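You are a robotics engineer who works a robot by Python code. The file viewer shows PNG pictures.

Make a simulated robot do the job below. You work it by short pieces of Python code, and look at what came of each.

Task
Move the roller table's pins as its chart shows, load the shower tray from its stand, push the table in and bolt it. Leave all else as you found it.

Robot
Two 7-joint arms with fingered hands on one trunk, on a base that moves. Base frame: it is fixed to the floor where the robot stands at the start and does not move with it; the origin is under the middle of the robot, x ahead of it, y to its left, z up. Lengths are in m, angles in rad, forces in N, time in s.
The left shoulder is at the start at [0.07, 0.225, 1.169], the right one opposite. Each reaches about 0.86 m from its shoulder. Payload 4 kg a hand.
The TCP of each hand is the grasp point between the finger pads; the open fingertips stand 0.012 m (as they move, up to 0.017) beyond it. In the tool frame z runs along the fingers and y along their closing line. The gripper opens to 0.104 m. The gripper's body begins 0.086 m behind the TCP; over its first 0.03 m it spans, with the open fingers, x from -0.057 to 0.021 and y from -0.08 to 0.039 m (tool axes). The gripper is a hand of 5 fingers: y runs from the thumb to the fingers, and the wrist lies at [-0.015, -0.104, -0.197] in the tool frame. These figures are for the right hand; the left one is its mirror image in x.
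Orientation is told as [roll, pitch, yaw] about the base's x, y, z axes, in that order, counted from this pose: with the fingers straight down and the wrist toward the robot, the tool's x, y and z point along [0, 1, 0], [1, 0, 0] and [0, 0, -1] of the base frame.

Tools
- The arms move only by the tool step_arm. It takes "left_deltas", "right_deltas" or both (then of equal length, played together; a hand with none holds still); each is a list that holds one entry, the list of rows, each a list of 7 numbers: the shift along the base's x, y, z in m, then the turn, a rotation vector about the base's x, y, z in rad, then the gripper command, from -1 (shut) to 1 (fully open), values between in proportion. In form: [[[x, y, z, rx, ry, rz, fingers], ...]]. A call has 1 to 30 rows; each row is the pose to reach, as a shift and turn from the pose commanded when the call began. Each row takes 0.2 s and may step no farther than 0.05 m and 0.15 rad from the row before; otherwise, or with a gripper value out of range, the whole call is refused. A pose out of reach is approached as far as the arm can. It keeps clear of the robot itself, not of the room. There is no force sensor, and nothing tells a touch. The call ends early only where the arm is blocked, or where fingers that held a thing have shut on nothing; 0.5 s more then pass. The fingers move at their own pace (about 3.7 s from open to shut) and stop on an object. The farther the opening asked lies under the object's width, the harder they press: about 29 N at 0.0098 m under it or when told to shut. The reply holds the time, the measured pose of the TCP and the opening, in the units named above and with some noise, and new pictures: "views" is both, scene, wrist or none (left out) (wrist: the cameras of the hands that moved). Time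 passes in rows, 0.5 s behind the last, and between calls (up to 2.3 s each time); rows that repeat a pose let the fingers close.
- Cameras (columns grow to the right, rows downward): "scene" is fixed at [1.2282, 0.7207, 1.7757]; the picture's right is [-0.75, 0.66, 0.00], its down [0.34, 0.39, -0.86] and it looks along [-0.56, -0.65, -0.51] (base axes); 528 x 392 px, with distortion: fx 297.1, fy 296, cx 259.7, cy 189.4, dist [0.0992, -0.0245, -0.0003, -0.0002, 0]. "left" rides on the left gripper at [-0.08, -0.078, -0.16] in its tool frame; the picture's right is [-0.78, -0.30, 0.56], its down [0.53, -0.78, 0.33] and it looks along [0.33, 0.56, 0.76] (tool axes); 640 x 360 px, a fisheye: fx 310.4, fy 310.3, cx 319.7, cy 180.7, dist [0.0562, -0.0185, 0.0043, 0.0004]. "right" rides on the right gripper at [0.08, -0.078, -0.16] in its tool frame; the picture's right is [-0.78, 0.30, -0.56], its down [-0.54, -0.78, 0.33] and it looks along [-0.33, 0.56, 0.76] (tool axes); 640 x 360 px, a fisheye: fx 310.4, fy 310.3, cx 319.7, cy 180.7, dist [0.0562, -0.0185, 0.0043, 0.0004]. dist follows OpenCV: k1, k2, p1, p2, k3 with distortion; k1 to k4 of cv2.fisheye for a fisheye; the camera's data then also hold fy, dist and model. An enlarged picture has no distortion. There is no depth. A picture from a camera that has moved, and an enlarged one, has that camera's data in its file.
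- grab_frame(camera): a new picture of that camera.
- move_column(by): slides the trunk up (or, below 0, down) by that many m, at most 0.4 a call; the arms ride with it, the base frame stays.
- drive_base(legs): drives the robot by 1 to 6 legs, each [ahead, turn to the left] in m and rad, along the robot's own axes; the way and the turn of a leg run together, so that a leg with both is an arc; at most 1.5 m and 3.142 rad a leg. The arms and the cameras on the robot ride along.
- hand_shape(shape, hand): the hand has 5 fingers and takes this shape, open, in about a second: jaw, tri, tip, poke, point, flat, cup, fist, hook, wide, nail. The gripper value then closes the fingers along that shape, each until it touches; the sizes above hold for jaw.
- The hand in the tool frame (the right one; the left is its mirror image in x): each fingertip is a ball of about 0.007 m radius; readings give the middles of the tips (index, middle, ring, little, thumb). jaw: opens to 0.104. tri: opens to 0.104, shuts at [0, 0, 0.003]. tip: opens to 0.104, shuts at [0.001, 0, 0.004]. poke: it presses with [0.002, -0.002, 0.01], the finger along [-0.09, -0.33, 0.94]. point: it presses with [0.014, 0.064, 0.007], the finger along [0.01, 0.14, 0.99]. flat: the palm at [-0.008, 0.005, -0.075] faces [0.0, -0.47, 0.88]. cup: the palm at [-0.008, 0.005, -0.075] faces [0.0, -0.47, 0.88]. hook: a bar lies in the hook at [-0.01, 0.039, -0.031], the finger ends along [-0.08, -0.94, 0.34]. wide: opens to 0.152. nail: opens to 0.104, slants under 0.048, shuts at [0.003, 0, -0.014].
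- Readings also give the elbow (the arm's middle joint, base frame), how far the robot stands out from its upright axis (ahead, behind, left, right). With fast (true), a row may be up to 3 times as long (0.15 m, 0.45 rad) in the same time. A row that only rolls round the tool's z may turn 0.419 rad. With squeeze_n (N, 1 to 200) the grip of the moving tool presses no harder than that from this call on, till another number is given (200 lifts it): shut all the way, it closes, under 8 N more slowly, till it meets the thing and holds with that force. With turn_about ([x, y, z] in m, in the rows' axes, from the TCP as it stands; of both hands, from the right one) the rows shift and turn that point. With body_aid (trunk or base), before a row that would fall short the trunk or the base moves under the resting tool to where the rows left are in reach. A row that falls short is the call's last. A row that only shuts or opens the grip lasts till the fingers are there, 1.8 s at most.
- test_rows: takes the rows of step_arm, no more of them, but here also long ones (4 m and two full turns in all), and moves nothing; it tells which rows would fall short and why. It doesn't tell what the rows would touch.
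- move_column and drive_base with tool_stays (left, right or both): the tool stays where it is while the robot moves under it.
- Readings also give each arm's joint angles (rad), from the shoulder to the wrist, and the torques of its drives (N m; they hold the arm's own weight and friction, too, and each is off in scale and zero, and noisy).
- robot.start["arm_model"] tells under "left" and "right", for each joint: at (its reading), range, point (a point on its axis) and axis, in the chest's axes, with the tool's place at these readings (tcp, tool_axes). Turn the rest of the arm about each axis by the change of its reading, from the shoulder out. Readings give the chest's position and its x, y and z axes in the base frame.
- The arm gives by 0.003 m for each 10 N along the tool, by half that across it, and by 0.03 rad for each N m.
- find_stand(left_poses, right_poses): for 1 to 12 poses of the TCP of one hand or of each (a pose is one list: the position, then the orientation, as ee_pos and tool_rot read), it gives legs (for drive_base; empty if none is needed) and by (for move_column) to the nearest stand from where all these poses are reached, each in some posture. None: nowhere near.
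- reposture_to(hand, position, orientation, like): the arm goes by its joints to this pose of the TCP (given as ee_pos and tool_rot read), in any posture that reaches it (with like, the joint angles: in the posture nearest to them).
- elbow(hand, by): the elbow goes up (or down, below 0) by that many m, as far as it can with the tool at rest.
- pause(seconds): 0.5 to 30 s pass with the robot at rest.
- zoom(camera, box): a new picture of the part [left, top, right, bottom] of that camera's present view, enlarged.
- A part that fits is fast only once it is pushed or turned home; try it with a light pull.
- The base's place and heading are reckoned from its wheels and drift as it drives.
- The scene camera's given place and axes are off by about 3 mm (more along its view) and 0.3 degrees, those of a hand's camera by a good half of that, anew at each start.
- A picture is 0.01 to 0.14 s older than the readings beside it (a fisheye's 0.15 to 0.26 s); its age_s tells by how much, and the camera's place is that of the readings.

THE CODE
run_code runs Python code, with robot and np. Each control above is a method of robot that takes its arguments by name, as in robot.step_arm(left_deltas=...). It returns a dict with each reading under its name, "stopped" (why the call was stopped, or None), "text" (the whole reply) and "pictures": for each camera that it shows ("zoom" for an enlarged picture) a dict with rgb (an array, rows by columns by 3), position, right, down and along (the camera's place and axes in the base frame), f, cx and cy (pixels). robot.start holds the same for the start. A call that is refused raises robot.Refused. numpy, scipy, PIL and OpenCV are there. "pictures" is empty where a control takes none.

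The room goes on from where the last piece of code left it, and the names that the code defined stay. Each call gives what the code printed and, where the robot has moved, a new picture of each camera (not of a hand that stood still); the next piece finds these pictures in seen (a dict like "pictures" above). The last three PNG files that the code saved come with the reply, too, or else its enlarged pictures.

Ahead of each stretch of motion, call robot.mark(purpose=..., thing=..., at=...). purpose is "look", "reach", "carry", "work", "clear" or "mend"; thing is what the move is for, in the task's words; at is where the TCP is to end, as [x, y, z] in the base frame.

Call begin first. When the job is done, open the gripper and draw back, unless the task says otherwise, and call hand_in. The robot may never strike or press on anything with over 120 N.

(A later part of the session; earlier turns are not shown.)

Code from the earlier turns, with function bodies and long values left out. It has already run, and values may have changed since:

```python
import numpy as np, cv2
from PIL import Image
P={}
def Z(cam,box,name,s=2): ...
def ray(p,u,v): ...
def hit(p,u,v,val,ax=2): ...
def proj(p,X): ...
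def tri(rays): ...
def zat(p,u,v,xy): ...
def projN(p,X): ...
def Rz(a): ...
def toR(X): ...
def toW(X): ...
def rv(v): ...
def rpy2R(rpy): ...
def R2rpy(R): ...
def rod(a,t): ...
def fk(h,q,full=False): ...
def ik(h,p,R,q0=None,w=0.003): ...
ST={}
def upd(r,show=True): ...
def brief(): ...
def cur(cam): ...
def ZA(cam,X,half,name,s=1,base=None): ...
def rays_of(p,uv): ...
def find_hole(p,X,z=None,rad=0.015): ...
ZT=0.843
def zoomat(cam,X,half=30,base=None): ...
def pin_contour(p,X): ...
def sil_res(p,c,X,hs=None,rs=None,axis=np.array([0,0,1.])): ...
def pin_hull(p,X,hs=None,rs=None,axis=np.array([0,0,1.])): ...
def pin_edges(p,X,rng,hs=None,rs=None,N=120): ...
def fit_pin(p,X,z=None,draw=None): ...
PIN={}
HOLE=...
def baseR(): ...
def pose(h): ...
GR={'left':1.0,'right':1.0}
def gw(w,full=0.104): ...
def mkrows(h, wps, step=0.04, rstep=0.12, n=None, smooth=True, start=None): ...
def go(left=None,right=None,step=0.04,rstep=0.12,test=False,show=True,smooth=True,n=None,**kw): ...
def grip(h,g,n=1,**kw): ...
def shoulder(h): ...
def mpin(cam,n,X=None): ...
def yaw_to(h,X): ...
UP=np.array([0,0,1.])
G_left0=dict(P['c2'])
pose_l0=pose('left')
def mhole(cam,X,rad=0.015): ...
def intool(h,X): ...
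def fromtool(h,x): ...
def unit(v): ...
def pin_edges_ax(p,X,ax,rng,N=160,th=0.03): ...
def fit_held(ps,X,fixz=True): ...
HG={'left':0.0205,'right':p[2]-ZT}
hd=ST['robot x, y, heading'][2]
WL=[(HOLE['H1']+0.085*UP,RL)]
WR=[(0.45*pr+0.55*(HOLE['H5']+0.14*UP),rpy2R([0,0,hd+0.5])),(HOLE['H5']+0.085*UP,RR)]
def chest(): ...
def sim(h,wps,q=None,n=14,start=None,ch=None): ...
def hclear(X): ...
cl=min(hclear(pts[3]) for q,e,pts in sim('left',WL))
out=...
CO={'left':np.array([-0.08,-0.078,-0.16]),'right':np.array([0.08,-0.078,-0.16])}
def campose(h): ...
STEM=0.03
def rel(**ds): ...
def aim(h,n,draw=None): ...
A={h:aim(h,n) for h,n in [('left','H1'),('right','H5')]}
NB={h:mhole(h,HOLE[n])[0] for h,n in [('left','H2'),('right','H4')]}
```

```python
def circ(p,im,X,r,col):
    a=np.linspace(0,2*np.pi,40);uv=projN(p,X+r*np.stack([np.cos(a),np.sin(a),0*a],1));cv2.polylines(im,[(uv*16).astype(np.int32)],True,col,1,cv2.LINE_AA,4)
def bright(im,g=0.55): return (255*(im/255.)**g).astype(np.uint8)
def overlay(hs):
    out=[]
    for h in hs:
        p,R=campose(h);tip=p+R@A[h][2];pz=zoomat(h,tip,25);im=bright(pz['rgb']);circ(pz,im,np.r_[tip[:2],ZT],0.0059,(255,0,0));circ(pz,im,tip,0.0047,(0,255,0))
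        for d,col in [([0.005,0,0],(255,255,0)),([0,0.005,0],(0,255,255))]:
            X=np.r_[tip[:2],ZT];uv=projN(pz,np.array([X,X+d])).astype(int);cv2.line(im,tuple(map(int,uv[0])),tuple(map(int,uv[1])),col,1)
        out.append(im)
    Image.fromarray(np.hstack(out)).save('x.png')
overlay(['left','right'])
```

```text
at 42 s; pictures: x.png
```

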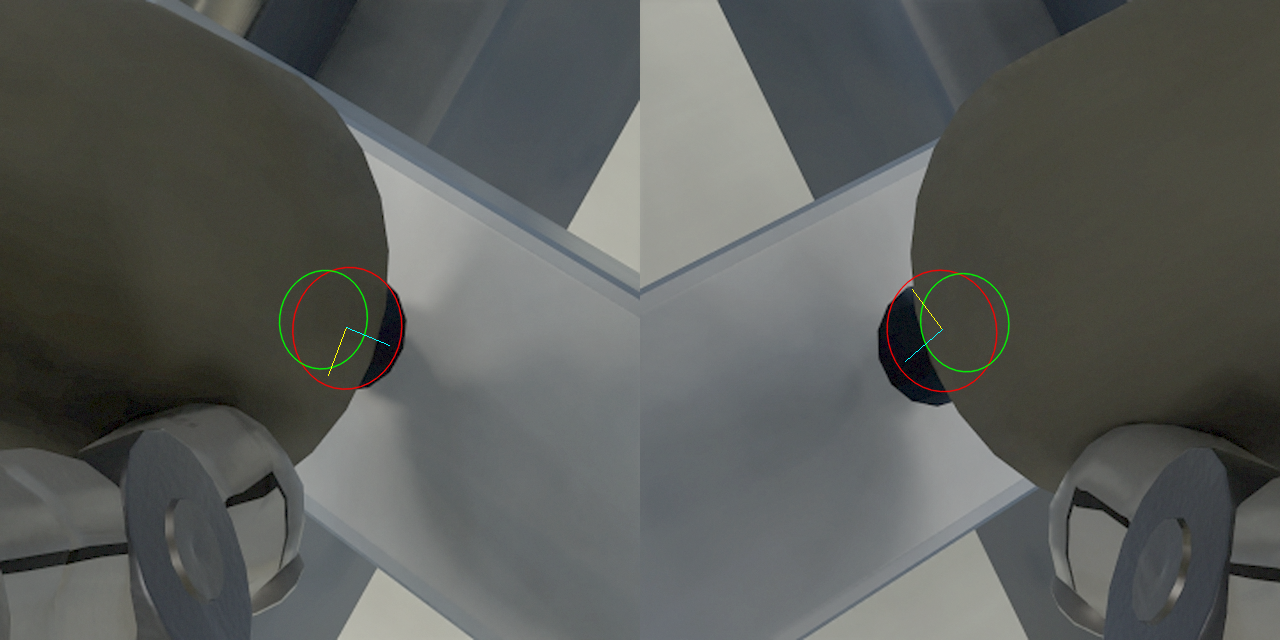

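```python
for h in ['left','right']:
    p,R=campose(h);pz=zoomat(h,p,80);X,ax,ims=fit_held([pz],p-HG[h]*UP);print(h,R.T@(X-p),R.T@ax,R.T@(X-STEM*ax-p),A[h][2])
    X,ax,ims=fit_held([pz],p-HG[h]*UP,fixz=False);print(' free',R.T@(X-p),R.T@ax)
SH={n:hit(P['a1'],*uv,ZT) for n,uv in dict(H1=(173,583),H2=(358,548),H3=(535,514),H4=(725,488),H5=(895,456)).items()}
def sceneview(ns,N=4):
    out=[]
    for n in ns:
        X=SH[n];acc=0
        for i in range(N):
            p=zoomat('scene',X+0.02*UP,20);d=unit(X-p['position']);rt=unit(np.cross(d,UP))
            gx,gz=np.meshgrid(np.arange(-0.025,0.025,0.0001),np.arange(0.06,-0.01,-0.0001))
            uv=projN(p,(X+gx[...,None]*rt+gz[...,None]*UP).reshape(-1,3)).reshape(*gx.shape,2).astype(np.float32)
            acc=acc+cv2.remap(p['rgb'],uv[...,0],uv[...,1],cv2.INTER_CUBIC).astype(float)/N
        im=bright(acc,0.7)
        for x in [200,250,300]: im[::6,x]=(255,0,0)
        out.append(im)
    print('picture right =',rt)
    Image.fromarray(np.hstack(out)).save('y.png')
sceneview(['H1','H5'])
```

```text
left [ 0.0003 -0.0008  0.0202] [-0.0148 -0.0342 -0.9993] [0.0008 0.0002 0.0502] [0.0008 0.0002 0.0502]
 free [0.002  0.0012 0.0264] [ 0.0122  0.0083 -0.9999]
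right [ 0.0016 -0.0005  0.0226] [-0.0114  0.0054 -0.9999] [ 0.002  -0.0007  0.0526] [ 0.0018 -0.0003  0.0526]
 free [ 0.0016 -0.0005  0.0227] [-0.0116  0.006  -0.9999]
picture right = [-0.609   0.7931  0.    ]
at 42 s; pictures: y.png
```

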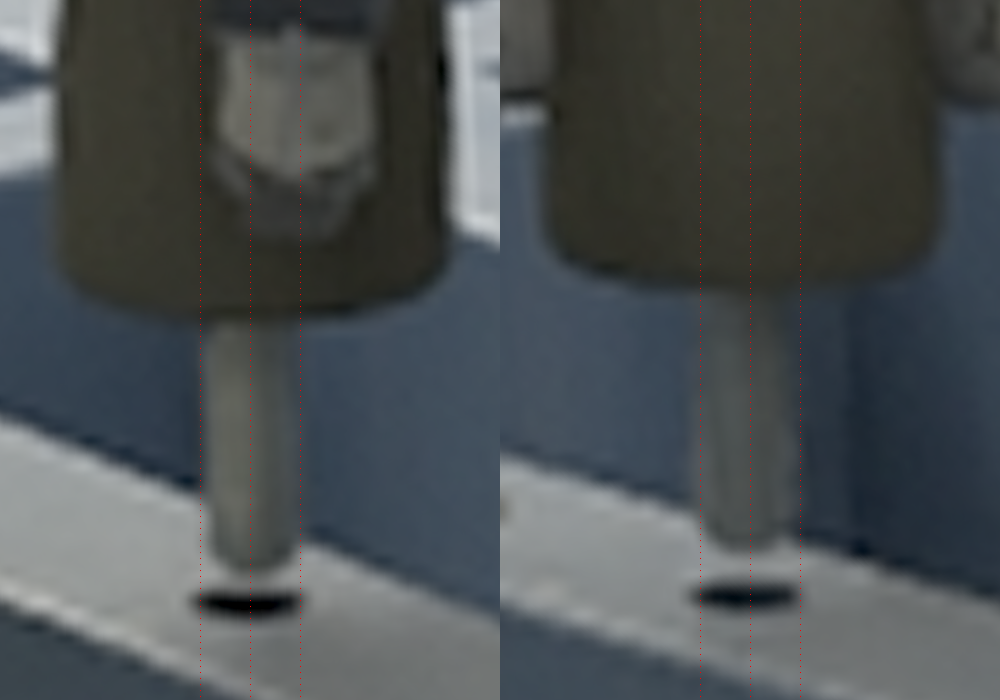

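```python
rel(left=([0.0006,0,-0.010],3),right=([-0.0001,0.0002,-0.012],3))
for h in ['left','right']:
    p,R=campose(h);pz=zoomat(h,p,80);X,ax,ims=fit_held([pz],p-HG[h]*UP);print(h,R.T@(X-p),R.T@ax)
sceneview(['H1','H5'],1)
```

```text
t 43.4 stopped None base [-1.1824, -1.0498, -1.725] chest [-1.1851, -1.056, 1.3194]
left [-1.0506, -1.4302, 0.8882] [-0.003, -0.001, -2.319] w 0.0298 elbow [-0.709, -1.1993, 1.1256] q [-0.084, 0.99, -0.625, 2.255, 0.45, -0.876, 0.393] tq [3.08, 4.87, 4.93, 5.09, -0.15, 1.19, 0.11]
right [-1.4963, -1.3355, 0.8894] [0.001, 0.005, -1.122] w 0.0294 elbow [-1.7413, -1.0574, 1.2494] q [0.061, 1.395, -0.93, 2.25, 0.354, -0.511, 0.705] tq [4.7, 15.33, 3.36, 4.35, -0.15, 0.93, -0.03]
left [ 0.0005 -0.0008  0.0202] [-0.0144 -0.0328 -0.9994]
right [ 0.0014 -0.0003  0.0226] [-0.0134  0.0028 -0.9999]
picture right = [-0.609   0.7931  0.    ]
at 43 s; pictures: scene, right, left, y.png
```

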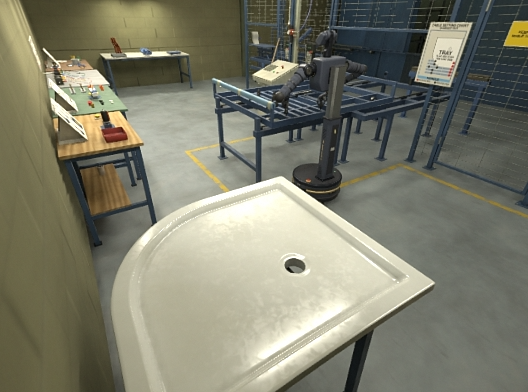

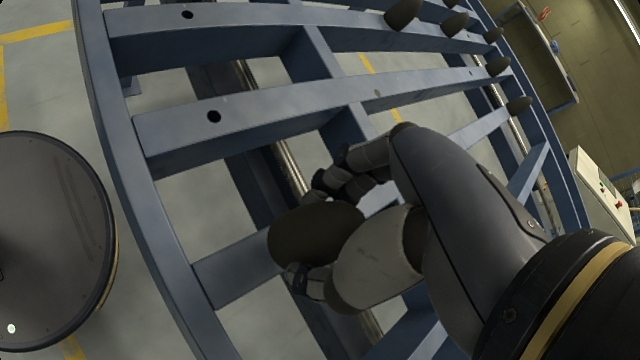

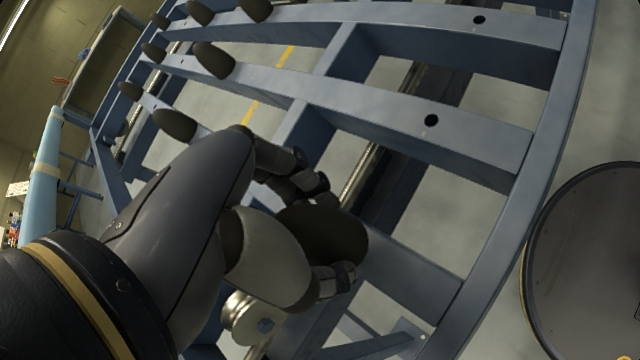

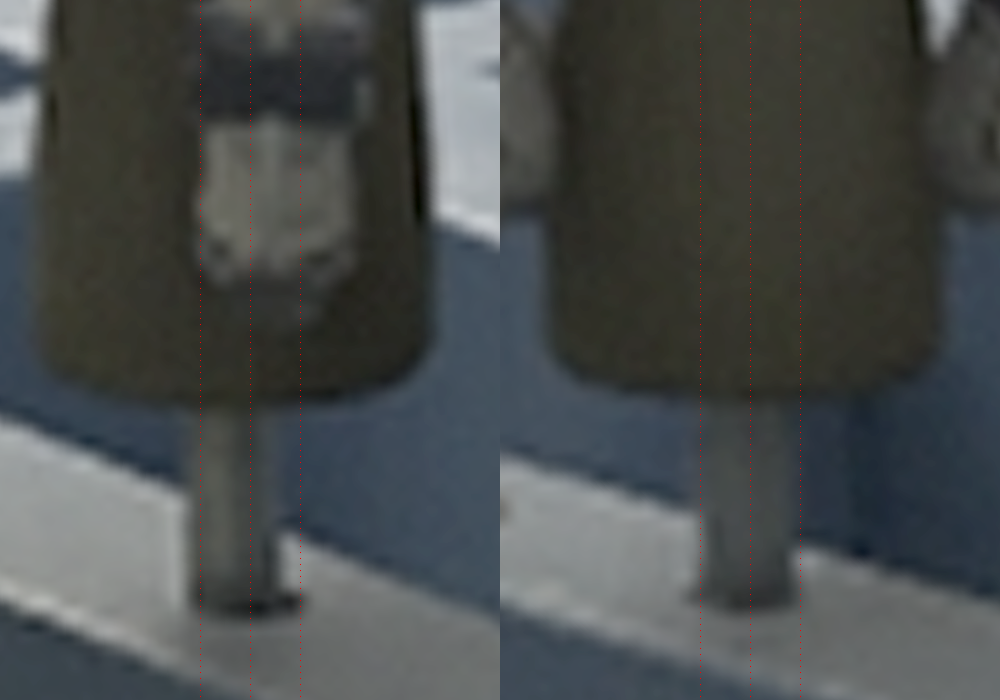

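```python
rel(left=([-0.0006,0.0006,-0.0255],4),right=([0,0,-0.0255],4))
sceneview(['H1','H5'],1)
robot.mark(purpose='clear',thing="roller table's pins",at=(HOLE['H1']+0.11*UP).tolist())
grip('both',gw(0.062))
ylL=yaw_to('left',PIN['R1c4']);yrR=yaw_to('right',PIN['R3c4'])
print(np.linalg.norm((PIN['R3c4']-shoulder('right'))[:2]),np.linalg.norm((PIN['R2c4']-shoulder('left'))[:2]))
pl,_=pose('left');pr,_=pose('right')
WL=[(pl+0.085*UP,),(pl+0.12*UP+0.3*(PIN['R1c4']-HOLE['H1']),rpy2R([0,0,hd-0.45])),(PIN['R1c4']+0.10*UP,rpy2R([0,0,ylL-0.15]))]
for q,e,pts in sim('left',WL): print(toR(pts[3]).round(3),round(hclear(pts[3]),3),q.round(2),round(e,4))
```

```text
t 44.6 stopped None base [-1.1824, -1.0498, -1.725] chest [-1.1855, -1.0549, 1.3187]
left [-1.0519, -1.4306, 0.8631] [-0.002, -0.001, -2.321] w 0.0296 elbow [-0.7153, -1.1936, 1.1183] q [-0.098, 0.949, -0.649, 2.185, 0.412, -0.824, 0.37] tq [2.71, 4.08, 3.94, 3.98, -0.15, 0.89, 0.07]
right [-1.4963, -1.3368, 0.8647] [0.001, 0.003, -1.122] w 0.0294 elbow [-1.7342, -1.0554, 1.2266] q [0.045, 1.333, -0.942, 2.18, 0.318, -0.49, 0.689] tq [3.84, 15.29, 3.48, 4.06, -0.31, 0.75, 0.04]
picture right = [-0.609   0.7931  0.    ]
t 46.3 stopped None base [-1.1824, -1.0498, -1.725] chest [-1.1855, -1.0552, 1.3186]
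left [-1.0516, -1.4298, 0.862] [-0.002, -0.001, -2.319] w 0.0628 elbow [-0.7157, -1.1972, 1.1169] q [-0.099, 0.948, -0.649, 2.182, 0.41, -0.824, 0.37] tq [3.3, 4.42, 4.53, 4.93, -0.13, 1.08, 0.11]
right [-1.4964, -1.3368, 0.8647] [0.002, 0.003, -1.122] w 0.0608 elbow [-1.7342, -1.0554, 1.2266] q [0.045, 1.335, -0.942, 2.182, 0.318, -0.492, 0.691] tq [4.14, 15.49, 3.21, 4.44, -0.23, 0.77, -0.04]
0.6516094968899068 0.6469560395171443
[-0.496 -1.301  1.123] 0.213 [-0.09  0.97 -0.63  2.23  0.43 -0.86  0.39] 0.0
[-0.487 -1.308  1.135] 0.215 [-0.07  1.02 -0.6   2.32  0.48 -0.93  0.42] 0.0
[-0.483 -1.319  1.143] 0.21 [-0.01  1.04 -0.57  2.37  0.56 -1.    0.42] 0.0
[-0.491 -1.338  1.132] 0.187 [ 0.09  0.99 -0.57  2.35  0.61 -1.09  0.43] 0.0
[-0.504 -1.361  1.12 ] 0.158 [ 0.2   0.93 -0.57  2.28  0.64 -1.17  0.43] 0.0
[-0.518 -1.386  1.11 ] 0.13 [ 0.3   0.86 -0.58  2.21  0.66 -1.23  0.42] 0.0
[-0.533 -1.408  1.103] 0.107 [ 0.38  0.8  -0.6   2.1   0.66 -1.25  0.4 ] 0.0
[-0.549 -1.429  1.097] 0.087 [ 0.45  0.73 -0.62  1.98  0.65 -1.24  0.37] 0.0
[-0.565 -1.45   1.095] 0.072 [ 0.52  0.67 -0.64  1.86  0.64 -1.23  0.35] 0.0
[-0.583 -1.471  1.094] 0.062 [ 0.58  0.6  -0.65  1.72  0.62 -1.21  0.32] 0.0
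[-0.601 -1.492  1.097] 0.062 [ 0.65  0.54 -0.66  1.58  0.61 -1.18  0.3 ] 0.0
[-0.621 -1.514  1.103] 0.071 [ 0.72  0.47 -0.68  1.42  0.6  -1.14  0.27] 0.0
[-0.642 -1.537  1.113] 0.088 [ 0.79  0.4  -0.68  1.24  0.59 -1.09  0.23] 0.0
[-0.654 -1.548  1.119] 0.1 [ 0.83  0.36 -0.69  1.14  0.59 -1.05  0.21] 0.0
at 46 s; pictures: scene, right, left, y.png
```

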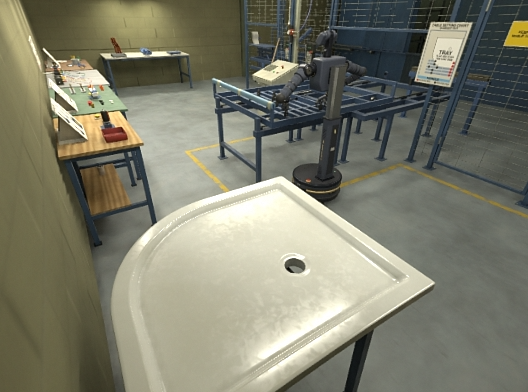

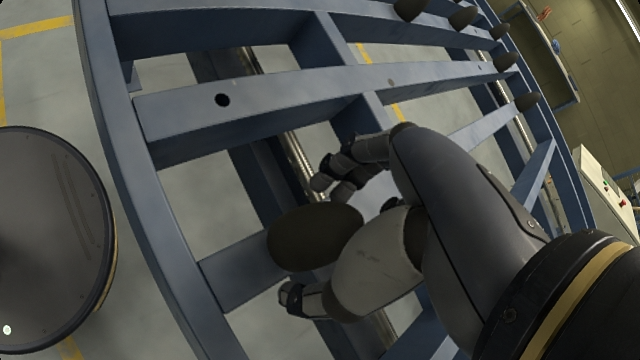

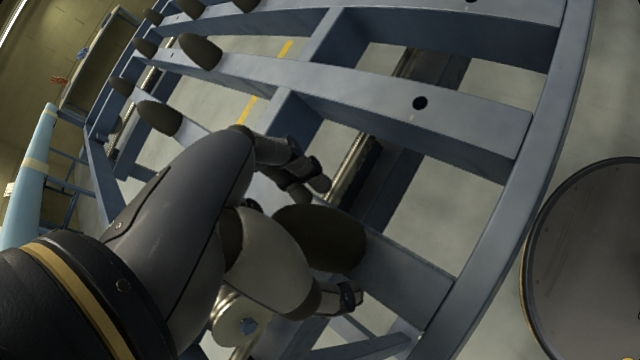

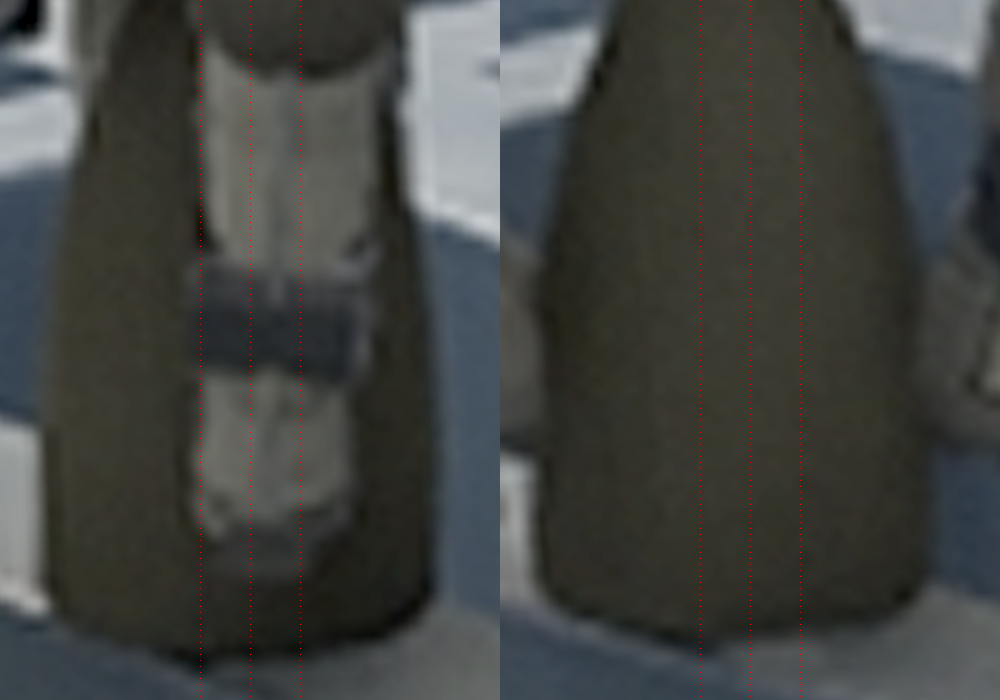

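```python
for du,dz,yw in [(0,0.12,-0.45),(0.05,0.12,-0.6),(0.05,0.2,-0.6),(0.08,0.12,-0.6),(0,0.2,-0.6)]:
    W=[(pl+0.085*UP,),(pl+dz*UP+0.55*(PIN['R1c4']-HOLE['H1'])+toW([du,0,0]),rpy2R([0,0,hd+yw])),(PIN['R1c4']+0.10*UP,rpy2R([0,0,hd-0.4]))]
    s=sim('left',W);print(du,dz,yw,min(hclear(x[2][3]) for x in s),toR(s[-1][2][3]))
```

```text
0 0.12 -0.45 0.06965710509705672 [-0.6488 -1.5518  1.1268]
0.05 0.12 -0.6 0.08162975227552405 [-0.6463 -1.5525  1.1292]
0.05 0.2 -0.6 0.09089987412063012 [-0.646  -1.5526  1.1295]
0.08 0.12 -0.6 0.08521847938034366 [-0.6457 -1.5527  1.1299]
0 0.2 -0.6 0.08831854209408571 [-0.647  -1.5523  1.1286]
at 46 s; pictures: none, as the robot has not moved
```

```python
robot.mark(purpose='reach',thing="roller table's pins",at=(PIN['R1c4']+0.022*UP).tolist())
RLp=rpy2R([0,0,hd-0.4]);RRp=rpy2R([0,0,yrR+0.05])
WL=[(pl+0.085*UP,),(pl+0.19*UP+0.55*(PIN['R1c4']-HOLE['H1'])+toW([0.02,0,0]),rpy2R([0,0,hd-0.6])),(PIN['R1c4']+0.10*UP,RLp)]
WR=[(pr+0.085*UP,),(pr+0.14*UP+0.5*(PIN['R3c4']-HOLE['H5']),rpy2R([0,0,hd+0.5])),(PIN['R3c4']+0.10*UP,RRp)]
go(left=WL,right=WR)
a,_=mpin('left','R1c4');b,_=mpin('right','R3c4')
Z('scene',[250,60,340,127],'a1',1);
```

```text
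t 50.0 stopped None base [-1.1824, -1.0498, -1.725] chest [-1.1851, -1.0553, 1.3199]
left [-1.1129, -1.7756, 0.9429] [0.0, -0.001, -2.135] w 0.0629 elbow [-0.9015, -1.4218, 1.1294] q [0.862, 0.386, -0.716, 1.082, 0.784, -1.005, -0.045] tq [12.14, 0.86, 5.22, 4.47, 0.04, 1.22, 0.14]
right [-1.3326, -1.7343, 0.9433] [-0.004, -0.002, -1.392] w 0.0606 elbow [-1.4998, -1.3519, 1.1419] q [0.956, 0.175, -0.962, 1.037, 0.586, -1.004, 0.379] tq [16.66, -0.22, 3.61, 5.35, -0.34, 1.0, 0.02]
left R1c4 [-0.7955 -1.937   0.843 ] d [0.1044 2.1374] 0.29
right R3c4 [-1.022 -1.938  0.843] d [-3.0901 -0.0892] 0.16
at 50 s; pictures: scene, right, left, a1.png
```

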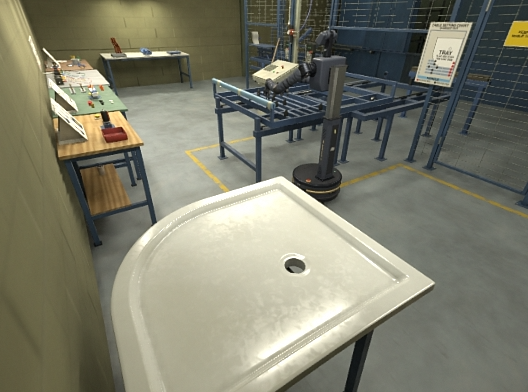

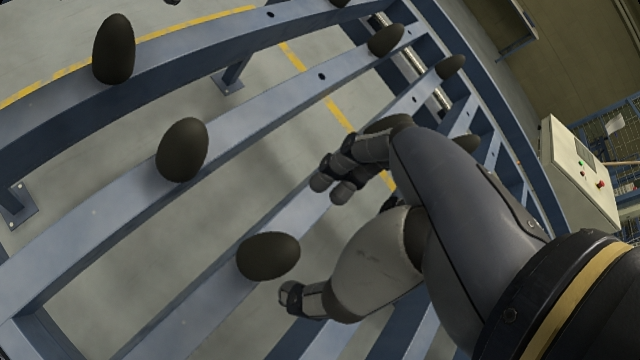

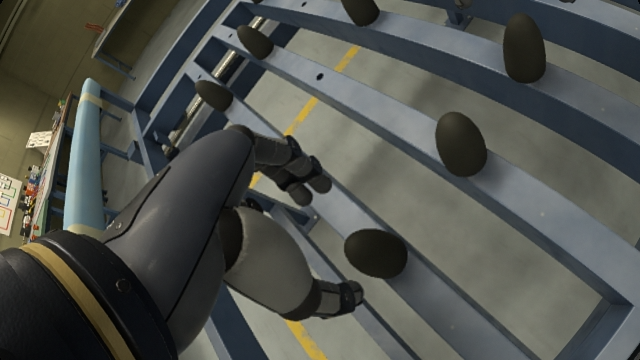

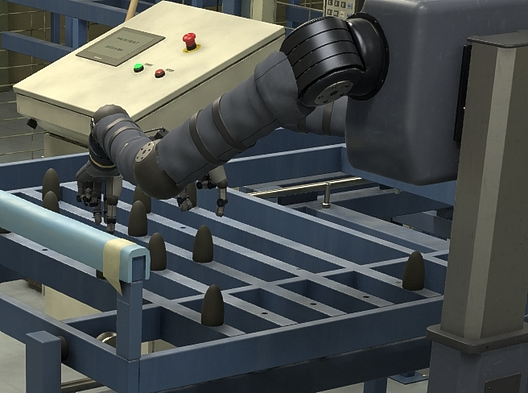

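```python
PIN['R1c4']=(2*a+PIN['R1c4'])/3;PIN['R3c4']=(2*b+PIN['R3c4'])/3
go(left=[(PIN['R1c4']+0.022*UP,RLp)],right=[(PIN['R3c4']+0.022*UP,RRp)],step=0.03)
grip('both',-1,squeeze_n=20)
for h in ['left','right']:
    HG[h]=(pose(h)[0][2]+campose(h)[0][2])/2-ZT;print(ST[h+'_fingertips'],HG[h])
pl,_=pose('left');pr,_=pose('right')
RL=rpy2R([0,0,hd-0.6]);RR=rpy2R([0,0,hd+0.6])
WL=[(pl+0.18*UP+0.45*(HOLE['H1']-PIN['R1c4'])+toW([0.01,0,0]),rpy2R([0,0,hd-0.6])),(HOLE['H2']+0.16*UP+toW([0.02,-0.04,0]),RL),(HOLE['H2']+0.08*UP,RL)]
WR=[(pr+0.11*UP+0.5*(HOLE['H4']-PIN['R3c4']),rpy2R([0,0,hd+0.5])),(HOLE['H4']+0.08*UP,RR)]
robot.mark(purpose='carry',thing="roller table's pins",at=(HOLE['H2']+0.022*UP).tolist())
if all(0.027<ST[h+'_gripper_width']<0.036 for h in GR):
    go(left=[(pl+0.05*UP,)],right=[(pr+0.05*UP,)],step=0.022)
    s=sim('left',WL);print(min(hclear(x[2][3]) for x in s))
```

```text
t 51.3 stopped None base [-1.1824, -1.0498, -1.725] chest [-1.1852, -1.0552, 1.3194]
left [-1.1142, -1.7737, 0.8657] [0.001, 0.006, -2.127] w 0.0629 elbow [-0.9262, -1.4125, 1.1127] q [0.817, 0.305, -0.726, 0.871, 0.778, -0.826, -0.138] tq [12.46, 0.56, 4.07, 4.87, 0.07, 1.03, 0.14]
right [-1.3361, -1.7369, 0.865] [-0.004, -0.002, -1.392] w 0.0606 elbow [-1.4771, -1.3518, 1.1286] q [0.913, 0.099, -0.998, 0.787, 0.592, -0.784, 0.318] tq [16.94, -0.86, 2.53, 5.4, -0.26, 0.81, 0.03]
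t 53.4 stopped None base [-1.1824, -1.0498, -1.725] chest [-1.1852, -1.0553, 1.3194]
left [-1.114, -1.774, 0.8659] [0.001, 0.006, -2.127] w 0.0293 elbow [-0.9262, -1.4125, 1.1127] q [0.817, 0.307, -0.726, 0.873, 0.778, -0.826, -0.138] tq [12.53, 0.18, 4.27, 4.22, 0.16, 1.14, 0.04]
right [-1.3356, -1.7365, 0.8648] [-0.004, -0.002, -1.392] w 0.0313 elbow [-1.4728, -1.3526, 1.1284] q [0.913, 0.099, -1.0, 0.791, 0.588, -0.784, 0.321] tq [17.36, -1.25, 2.64, 5.33, -0.22, 0.87, 0.02]
[[-0.0094, 0.0209, 0.0043], [0.0097, 0.0229, 0.0042], [0.0255, -0.0067, -0.0613], [0.0353, -0.0082, -0.0672], [0.0006, -0.0251, 0.0026]] 0.02270748067228978
[[0.0085, 0.0188, 0.0042], [-0.009, 0.0195, 0.0043], [-0.0245, -0.0072, -0.0595], [-0.0361, -0.0073, -0.066], [0.0, -0.0284, 0.0035]] 0.022038799199147974
t 54.6 stopped None base [-1.1824, -1.0498, -1.725] chest [-1.1852, -1.0557, 1.3194]
left [-1.1147, -1.7737, 0.9141] [0.003, 0.006, -2.125] w 0.0288 elbow [-0.9092, -1.4144, 1.1206] q [0.834, 0.358, -0.714, 1.028, 0.757, -0.953, -0.059] tq [13.02, 0.79, 5.34, 4.74, 0.25, 1.13, 0.07]
right [-1.3371, -1.7372, 0.9142] [-0.004, -0.004, -1.392] w 0.0294 elbow [-1.4964, -1.3533, 1.1369] q [0.941, 0.157, -0.976, 0.96, 0.586, -0.927, 0.36] tq [18.01, -1.22, 3.58, 5.07, -0.1, 0.92, -0.07]
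0.08105608297712097
at 55 s; pictures: scene, right, left
```

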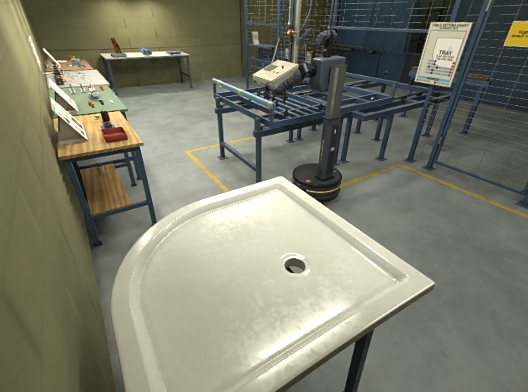

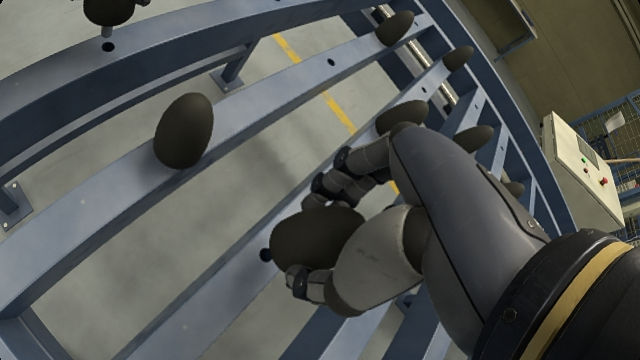

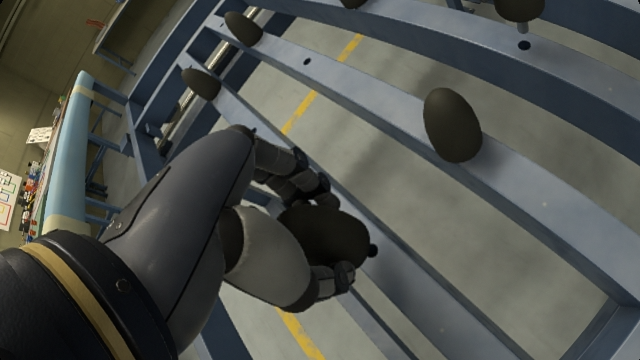

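```python
RL=rpy2R([0,0,hd-0.37]);RR=rpy2R([0,0,hd+0.37])
WL=[(pl+0.19*UP+0.45*(HOLE['H1']-PIN['R1c4'])+toW([0.015,0,0]),rpy2R([0,0,hd-0.55])),(HOLE['H2']+0.16*UP+toW([0.02,-0.04,0]),rpy2R([0,0,hd-0.45])),(HOLE['H2']+0.08*UP,RL)]
WR=[(pr+0.11*UP+0.5*(HOLE['H4']-PIN['R3c4']),RR),(HOLE['H4']+0.08*UP,RR)]
print(min(hclear(x[2][3]) for x in sim('left',WL)))
go(left=WL,right=WR)
ims=[];A={h:aim(h,n,ims) for h,n in [('left','H2'),('right','H4')]}
Image.fromarray(np.hstack(ims)).save('x.png')
```

```text
0.08083815980247448
t 58.1 stopped None base [-1.1824, -1.0498, -1.725] chest [-1.1853, -1.0554, 1.3198]
left [-1.1623, -1.413, 0.9232] [-0.003, -0.005, -2.094] w 0.0287 elbow [-0.8025, -1.2436, 1.0477] q [0.173, 0.625, -0.951, 2.328, 0.063, -1.386, 0.773] tq [4.66, 1.04, 3.75, 5.84, -0.44, 0.96, 0.08]
right [-1.3813, -1.3575, 0.9239] [0.004, 0.002, -1.354] w 0.0291 elbow [-1.6856, -1.1001, 1.128] q [0.209, 0.97, -1.03, 2.431, 0.131, -1.196, 0.948] tq [5.55, 8.64, 2.8, 5.93, -0.6, 0.55, -0.09]
left H2 base [ 0.0007 -0.0001  0.0228] ax [-0.0304 -0.0349 -0.9989] hole-tip mm [ -2.8982   5.6679 -26.7256] d 0.011604763963417704
right H4 base [-0.0009 -0.0022  0.0221] ax [ 0.0086 -0.0043 -1.    ] hole-tip mm [  0.1199   1.7725 -28.2831] d 0.011724831497512257
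at 58 s; pictures: scene, right, left, x.png
```

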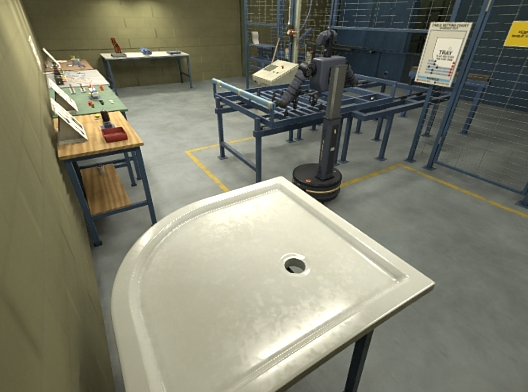

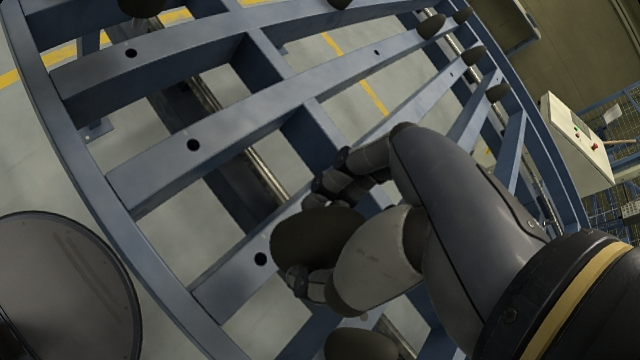

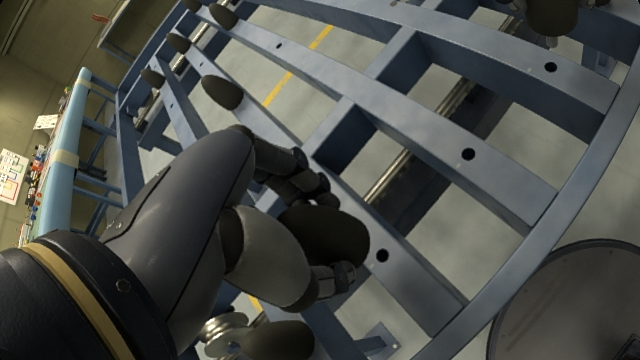

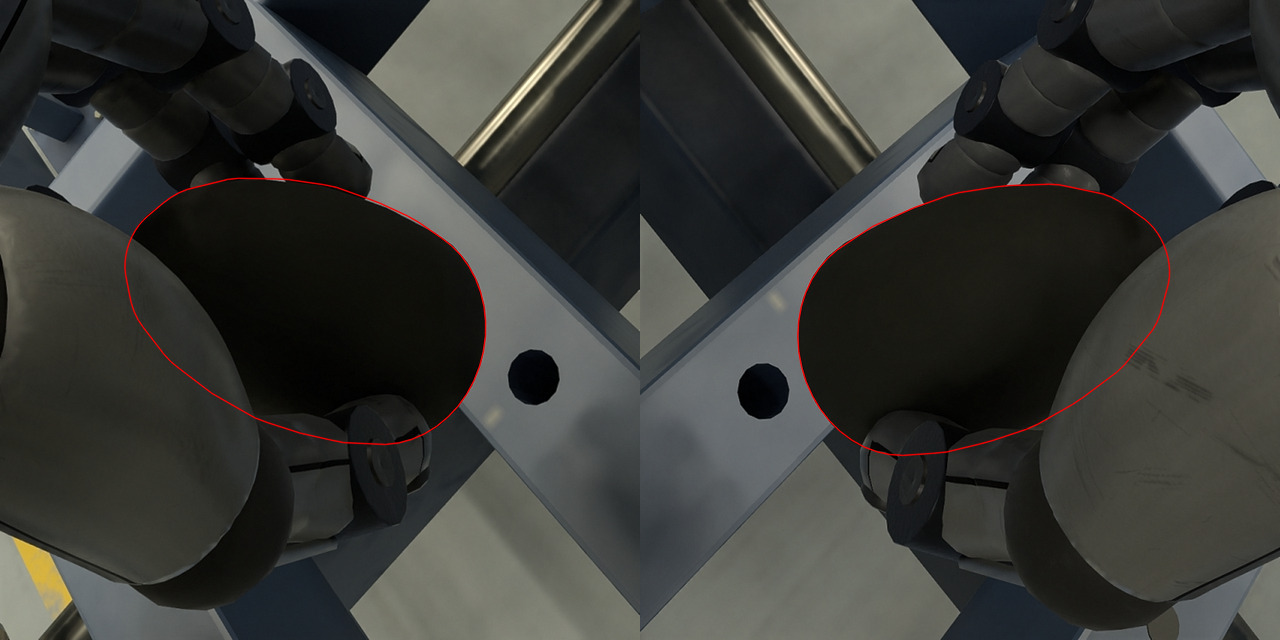

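```python
rel(**{h:(A[h][0]-A[h][1]+0.004*UP,3) for h in A})
overlay(['left','right']);sceneview(['H2','H4'],3)
def crossview(items):
    out=[]
    for cam,X in items:
        p=zoomat(cam,X+0.012*UP,35);d=unit(X-p['position']);rt=unit(np.cross(d,UP))
        gx,gz=np.meshgrid(np.arange(-0.025,0.025,0.0001),np.arange(0.04,-0.015,-0.0001))
        uv=projN(p,(X+gx[...,None]*rt+gz[...,None]*UP).reshape(-1,3)).reshape(*gx.shape,2).astype(np.float32)
        im=bright(cv2.remap(p['rgb'],uv[...,0],uv[...,1],cv2.INTER_CUBIC),0.7)
        for x in [200,250,300]: im[::6,x]=(255,0,0)
        out.append(im);print(cam,'right =',rt,'dir',d)
    Image.fromarray(np.hstack(out)).save('z.png')
crossview([('right',A['left'][0]),('left',A['right'][0])])
```

```text
t 59.0 stopped None base [-1.1824, -1.0498, -1.725] chest [-1.1854, -1.0553, 1.3197]
left [-1.1657, -1.4085, 0.9003] [-0.003, -0.005, -2.094] w 0.0287 elbow [-0.8023, -1.2318, 1.045] q [0.138, 0.616, -0.972, 2.278, 0.014, -1.325, 0.784] tq [3.92, 1.06, 3.22, 5.87, -0.62, 1.09, 0.14]
right [-1.3813, -1.3543, 0.8995] [0.004, 0.004, -1.354] w 0.0291 elbow [-1.6798, -1.0957, 1.1179] q [0.171, 0.953, -1.047, 2.368, 0.073, -1.136, 0.955] tq [4.93, 9.96, 2.67, 6.8, -0.69, 0.65, 0.01]
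picture right = [-0.6291  0.7773  0.    ]
right right = [-0.6881 -0.7256  0.    ] dir [ 0.508  -0.4817 -0.7141]
left right = [-0.2777  0.9607  0.    ] dir [-0.6374 -0.1842 -0.7482]
at 59 s; pictures: scene, right, left, x.png, y.png, z.png
```

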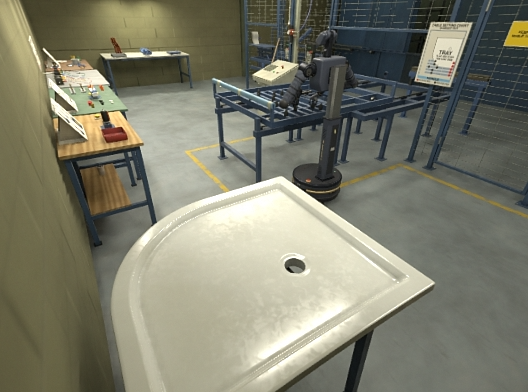

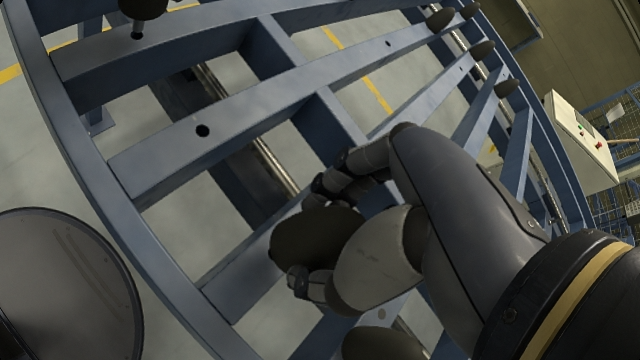

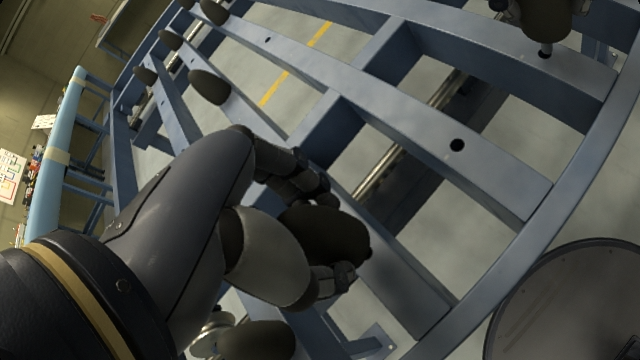

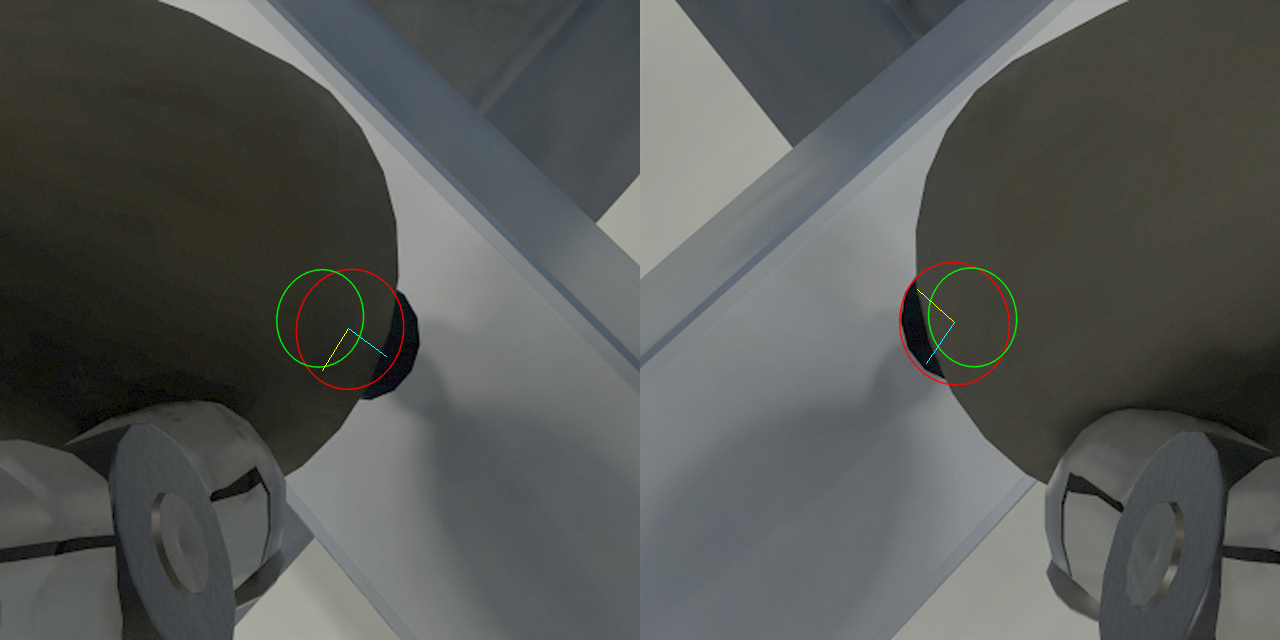

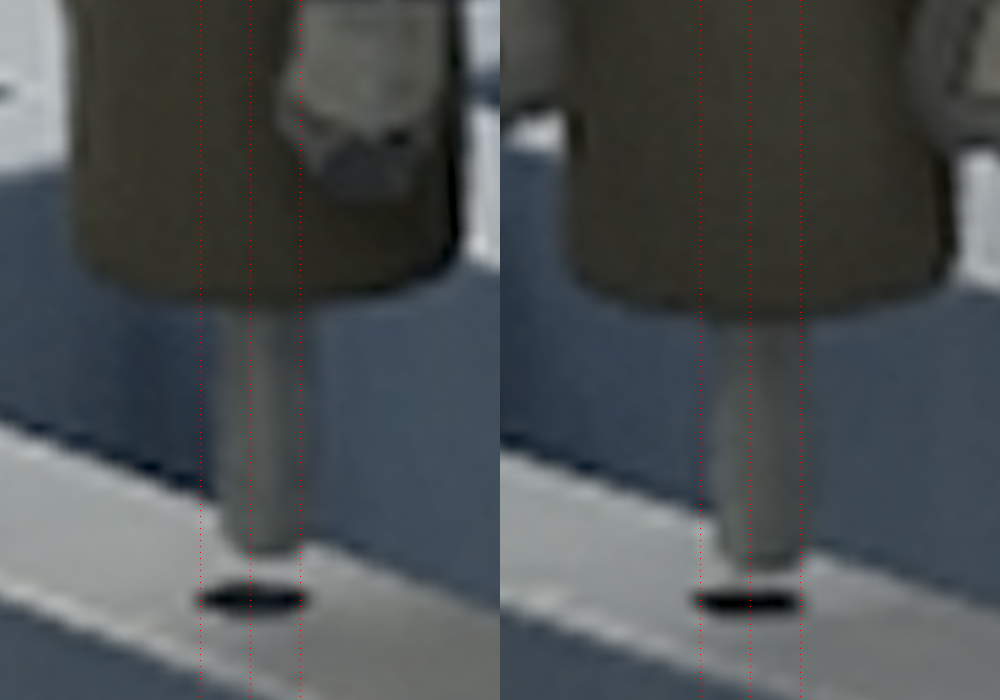

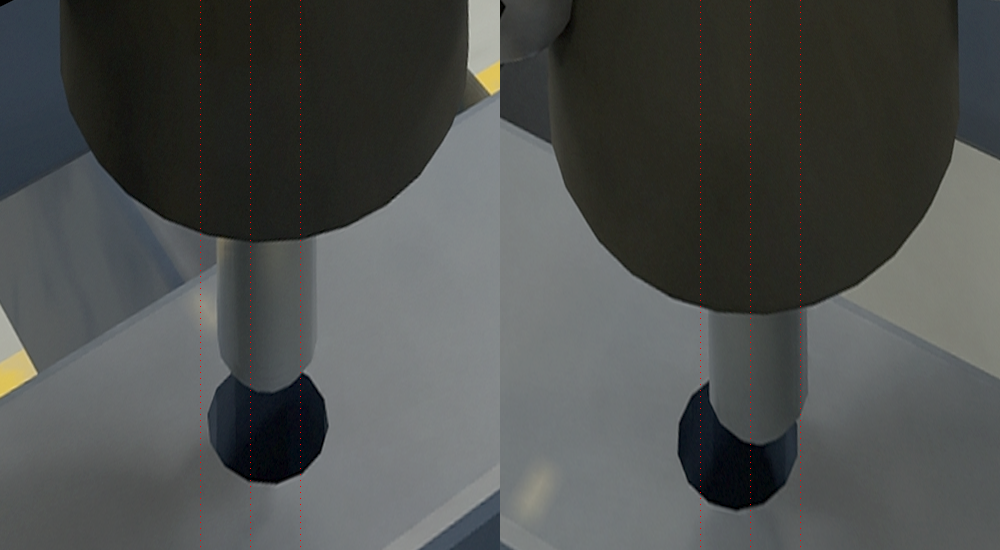

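```python
def enter(**ds):
    Aa={h+'_deltas':[[[d[0],d[1],-0.001,0,0,0,GR[h]],[d[0],d[1],-0.004,0,0,0,GR[h]],[d[0],d[1],-0.007,0,0,0,GR[h]],[d[0],d[1],d[2],0,0,0,GR[h]]]] for h,d in ds.items()}
    upd(robot.step_arm(**Aa))
enter(left=[0.0008,-0.0008,-0.011],right=[-0.0002,-0.002,-0.010])
crossview([('right',A['left'][0]),('left',A['right'][0])])
```

```text
t 60.1 stopped None base [-1.1824, -1.0498, -1.725] chest [-1.1855, -1.0554, 1.3197]
left [-1.1648, -1.4084, 0.8895] [-0.003, -0.005, -2.094] w 0.0287 elbow [-0.8041, -1.2306, 1.0456] q [0.126, 0.618, -0.977, 2.253, 0.0, -1.292, 0.787] tq [3.79, 1.18, 3.27, 5.86, -0.62, 1.07, 0.14]
right [-1.3818, -1.3573, 0.8898] [0.004, 0.004, -1.354] w 0.0292 elbow [-1.6797, -1.091, 1.1196] q [0.162, 0.946, -1.051, 2.335, 0.059, -1.108, 0.955] tq [4.59, 8.57, 2.58, 6.4, -0.73, 0.77, 0.04]
right right = [-0.6787 -0.7344  0.    ] dir [ 0.524  -0.4843 -0.7007]
left right = [-0.2723  0.9622  0.    ] dir [-0.6571 -0.186  -0.7305]
at 60 s; pictures: scene, right, left, z.png
```

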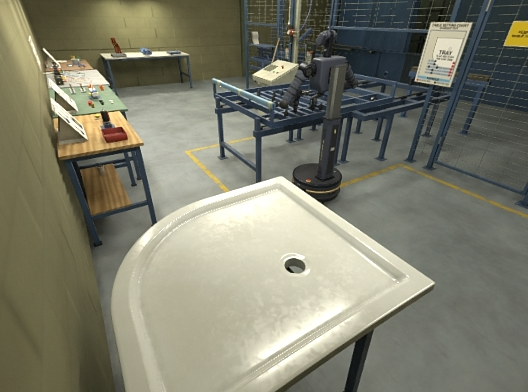

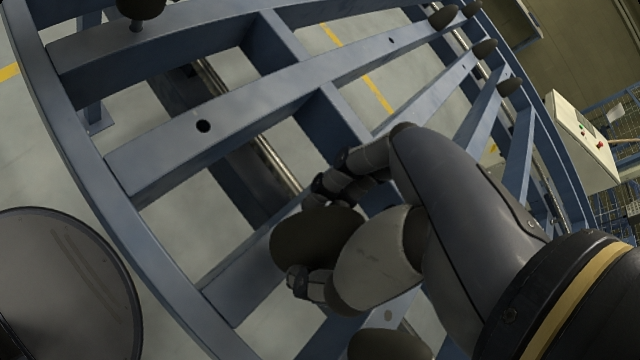

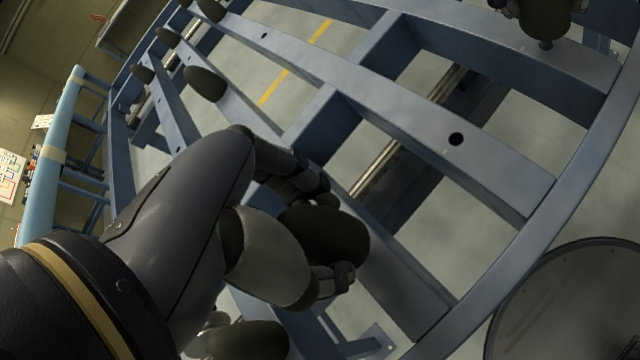

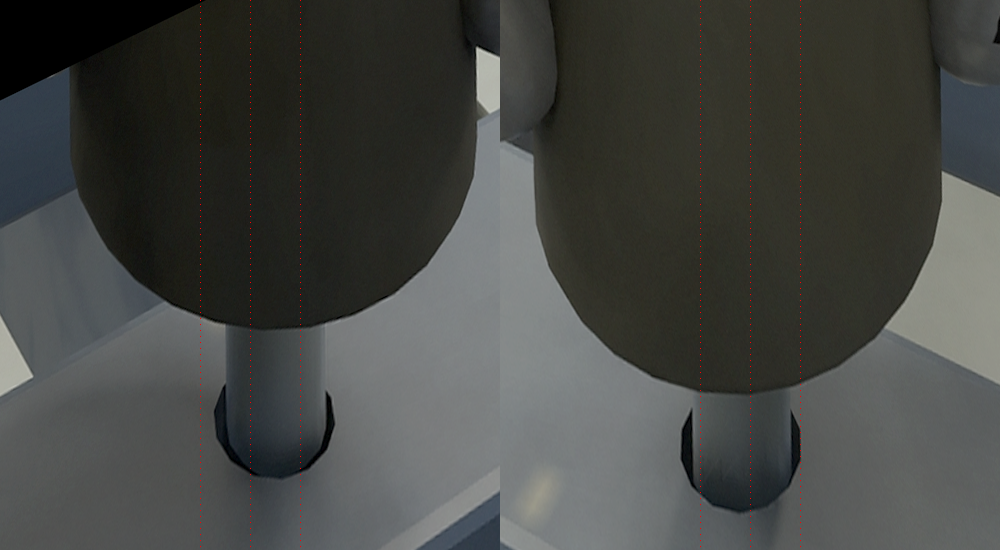

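```python
rel(left=([0.0003,-0.0003,-0.0252],4),right=([-0.0005,0,-0.0248],4))
robot.mark(purpose='clear',thing="roller table's pins",at=(HOLE['H2']+0.11*UP).tolist())
grip('both',gw(0.062))
pl,_=pose('left');pr,_=pose('right')
y2=yaw_to('right',PIN['R2c4']);RRp=rpy2R([0,0,y2]);print(np.linalg.norm((PIN['R2c4']-shoulder('right'))[:2]))
WR=[(pr+0.085*UP,),(pr+0.13*UP+0.4*(PIN['R2c4']-HOLE['H4']),RRp),(PIN['R2c4']+0.10*UP,RRp)]
go(right=WR+[(PIN['R2c4']+0.022*UP,)],test=True)
sceneview(['H2','H4'],1)
```

```text
t 61.4 stopped None base [-1.1824, -1.0498, -1.725] chest [-1.1852, -1.0548, 1.3197]
left [-1.1647, -1.4102, 0.8654] [-0.003, -0.007, -2.096] w 0.0287 elbow [-0.8034, -1.227, 1.0445] q [0.115, 0.621, -1.0, 2.182, -0.031, -1.213, 0.81] tq [3.45, 0.62, 2.47, 5.26, -0.16, 0.59, 0.1]
right [-1.3812, -1.3578, 0.8651] [0.004, 0.001, -1.354] w 0.0292 elbow [-1.6739, -1.0884, 1.1117] q [0.136, 0.923, -1.063, 2.264, 0.014, -1.045, 0.963] tq [3.57, 8.52, 2.04, 5.16, -0.48, 0.56, 0.01]
t 63.1 stopped None base [-1.1824, -1.0498, -1.725] chest [-1.1853, -1.0552, 1.3196]
left [-1.1646, -1.4091, 0.8643] [-0.003, -0.005, -2.096] w 0.0644 elbow [-0.8034, -1.227, 1.0445] q [0.113, 0.621, -1.002, 2.18, -0.031, -1.211, 0.81] tq [3.96, 1.0, 3.14, 5.64, -0.48, 0.84, 0.1]
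right [-1.3813, -1.3579, 0.8635] [0.004, 0.004, -1.354] w 0.062 elbow [-1.6767, -1.0893, 1.1085] q [0.134, 0.922, -1.063, 2.26, 0.014, -1.045, 0.962] tq [4.6, 9.55, 2.48, 6.3, -0.6, 0.59, -0.02]
0.6931271293388349
18 every row is in reach
right fingertips at the last pose, as now bent (base frame): [[-1.207, -1.789, 0.862], [-1.223, -1.794, 0.862], [-1.251, -1.756, 0.922], [-1.262, -1.758, 0.929], [-1.236, -1.717, 0.863]]
picture right = [-0.6291  0.7773  0.    ]
at 63 s; pictures: scene, right, left, y.png
```

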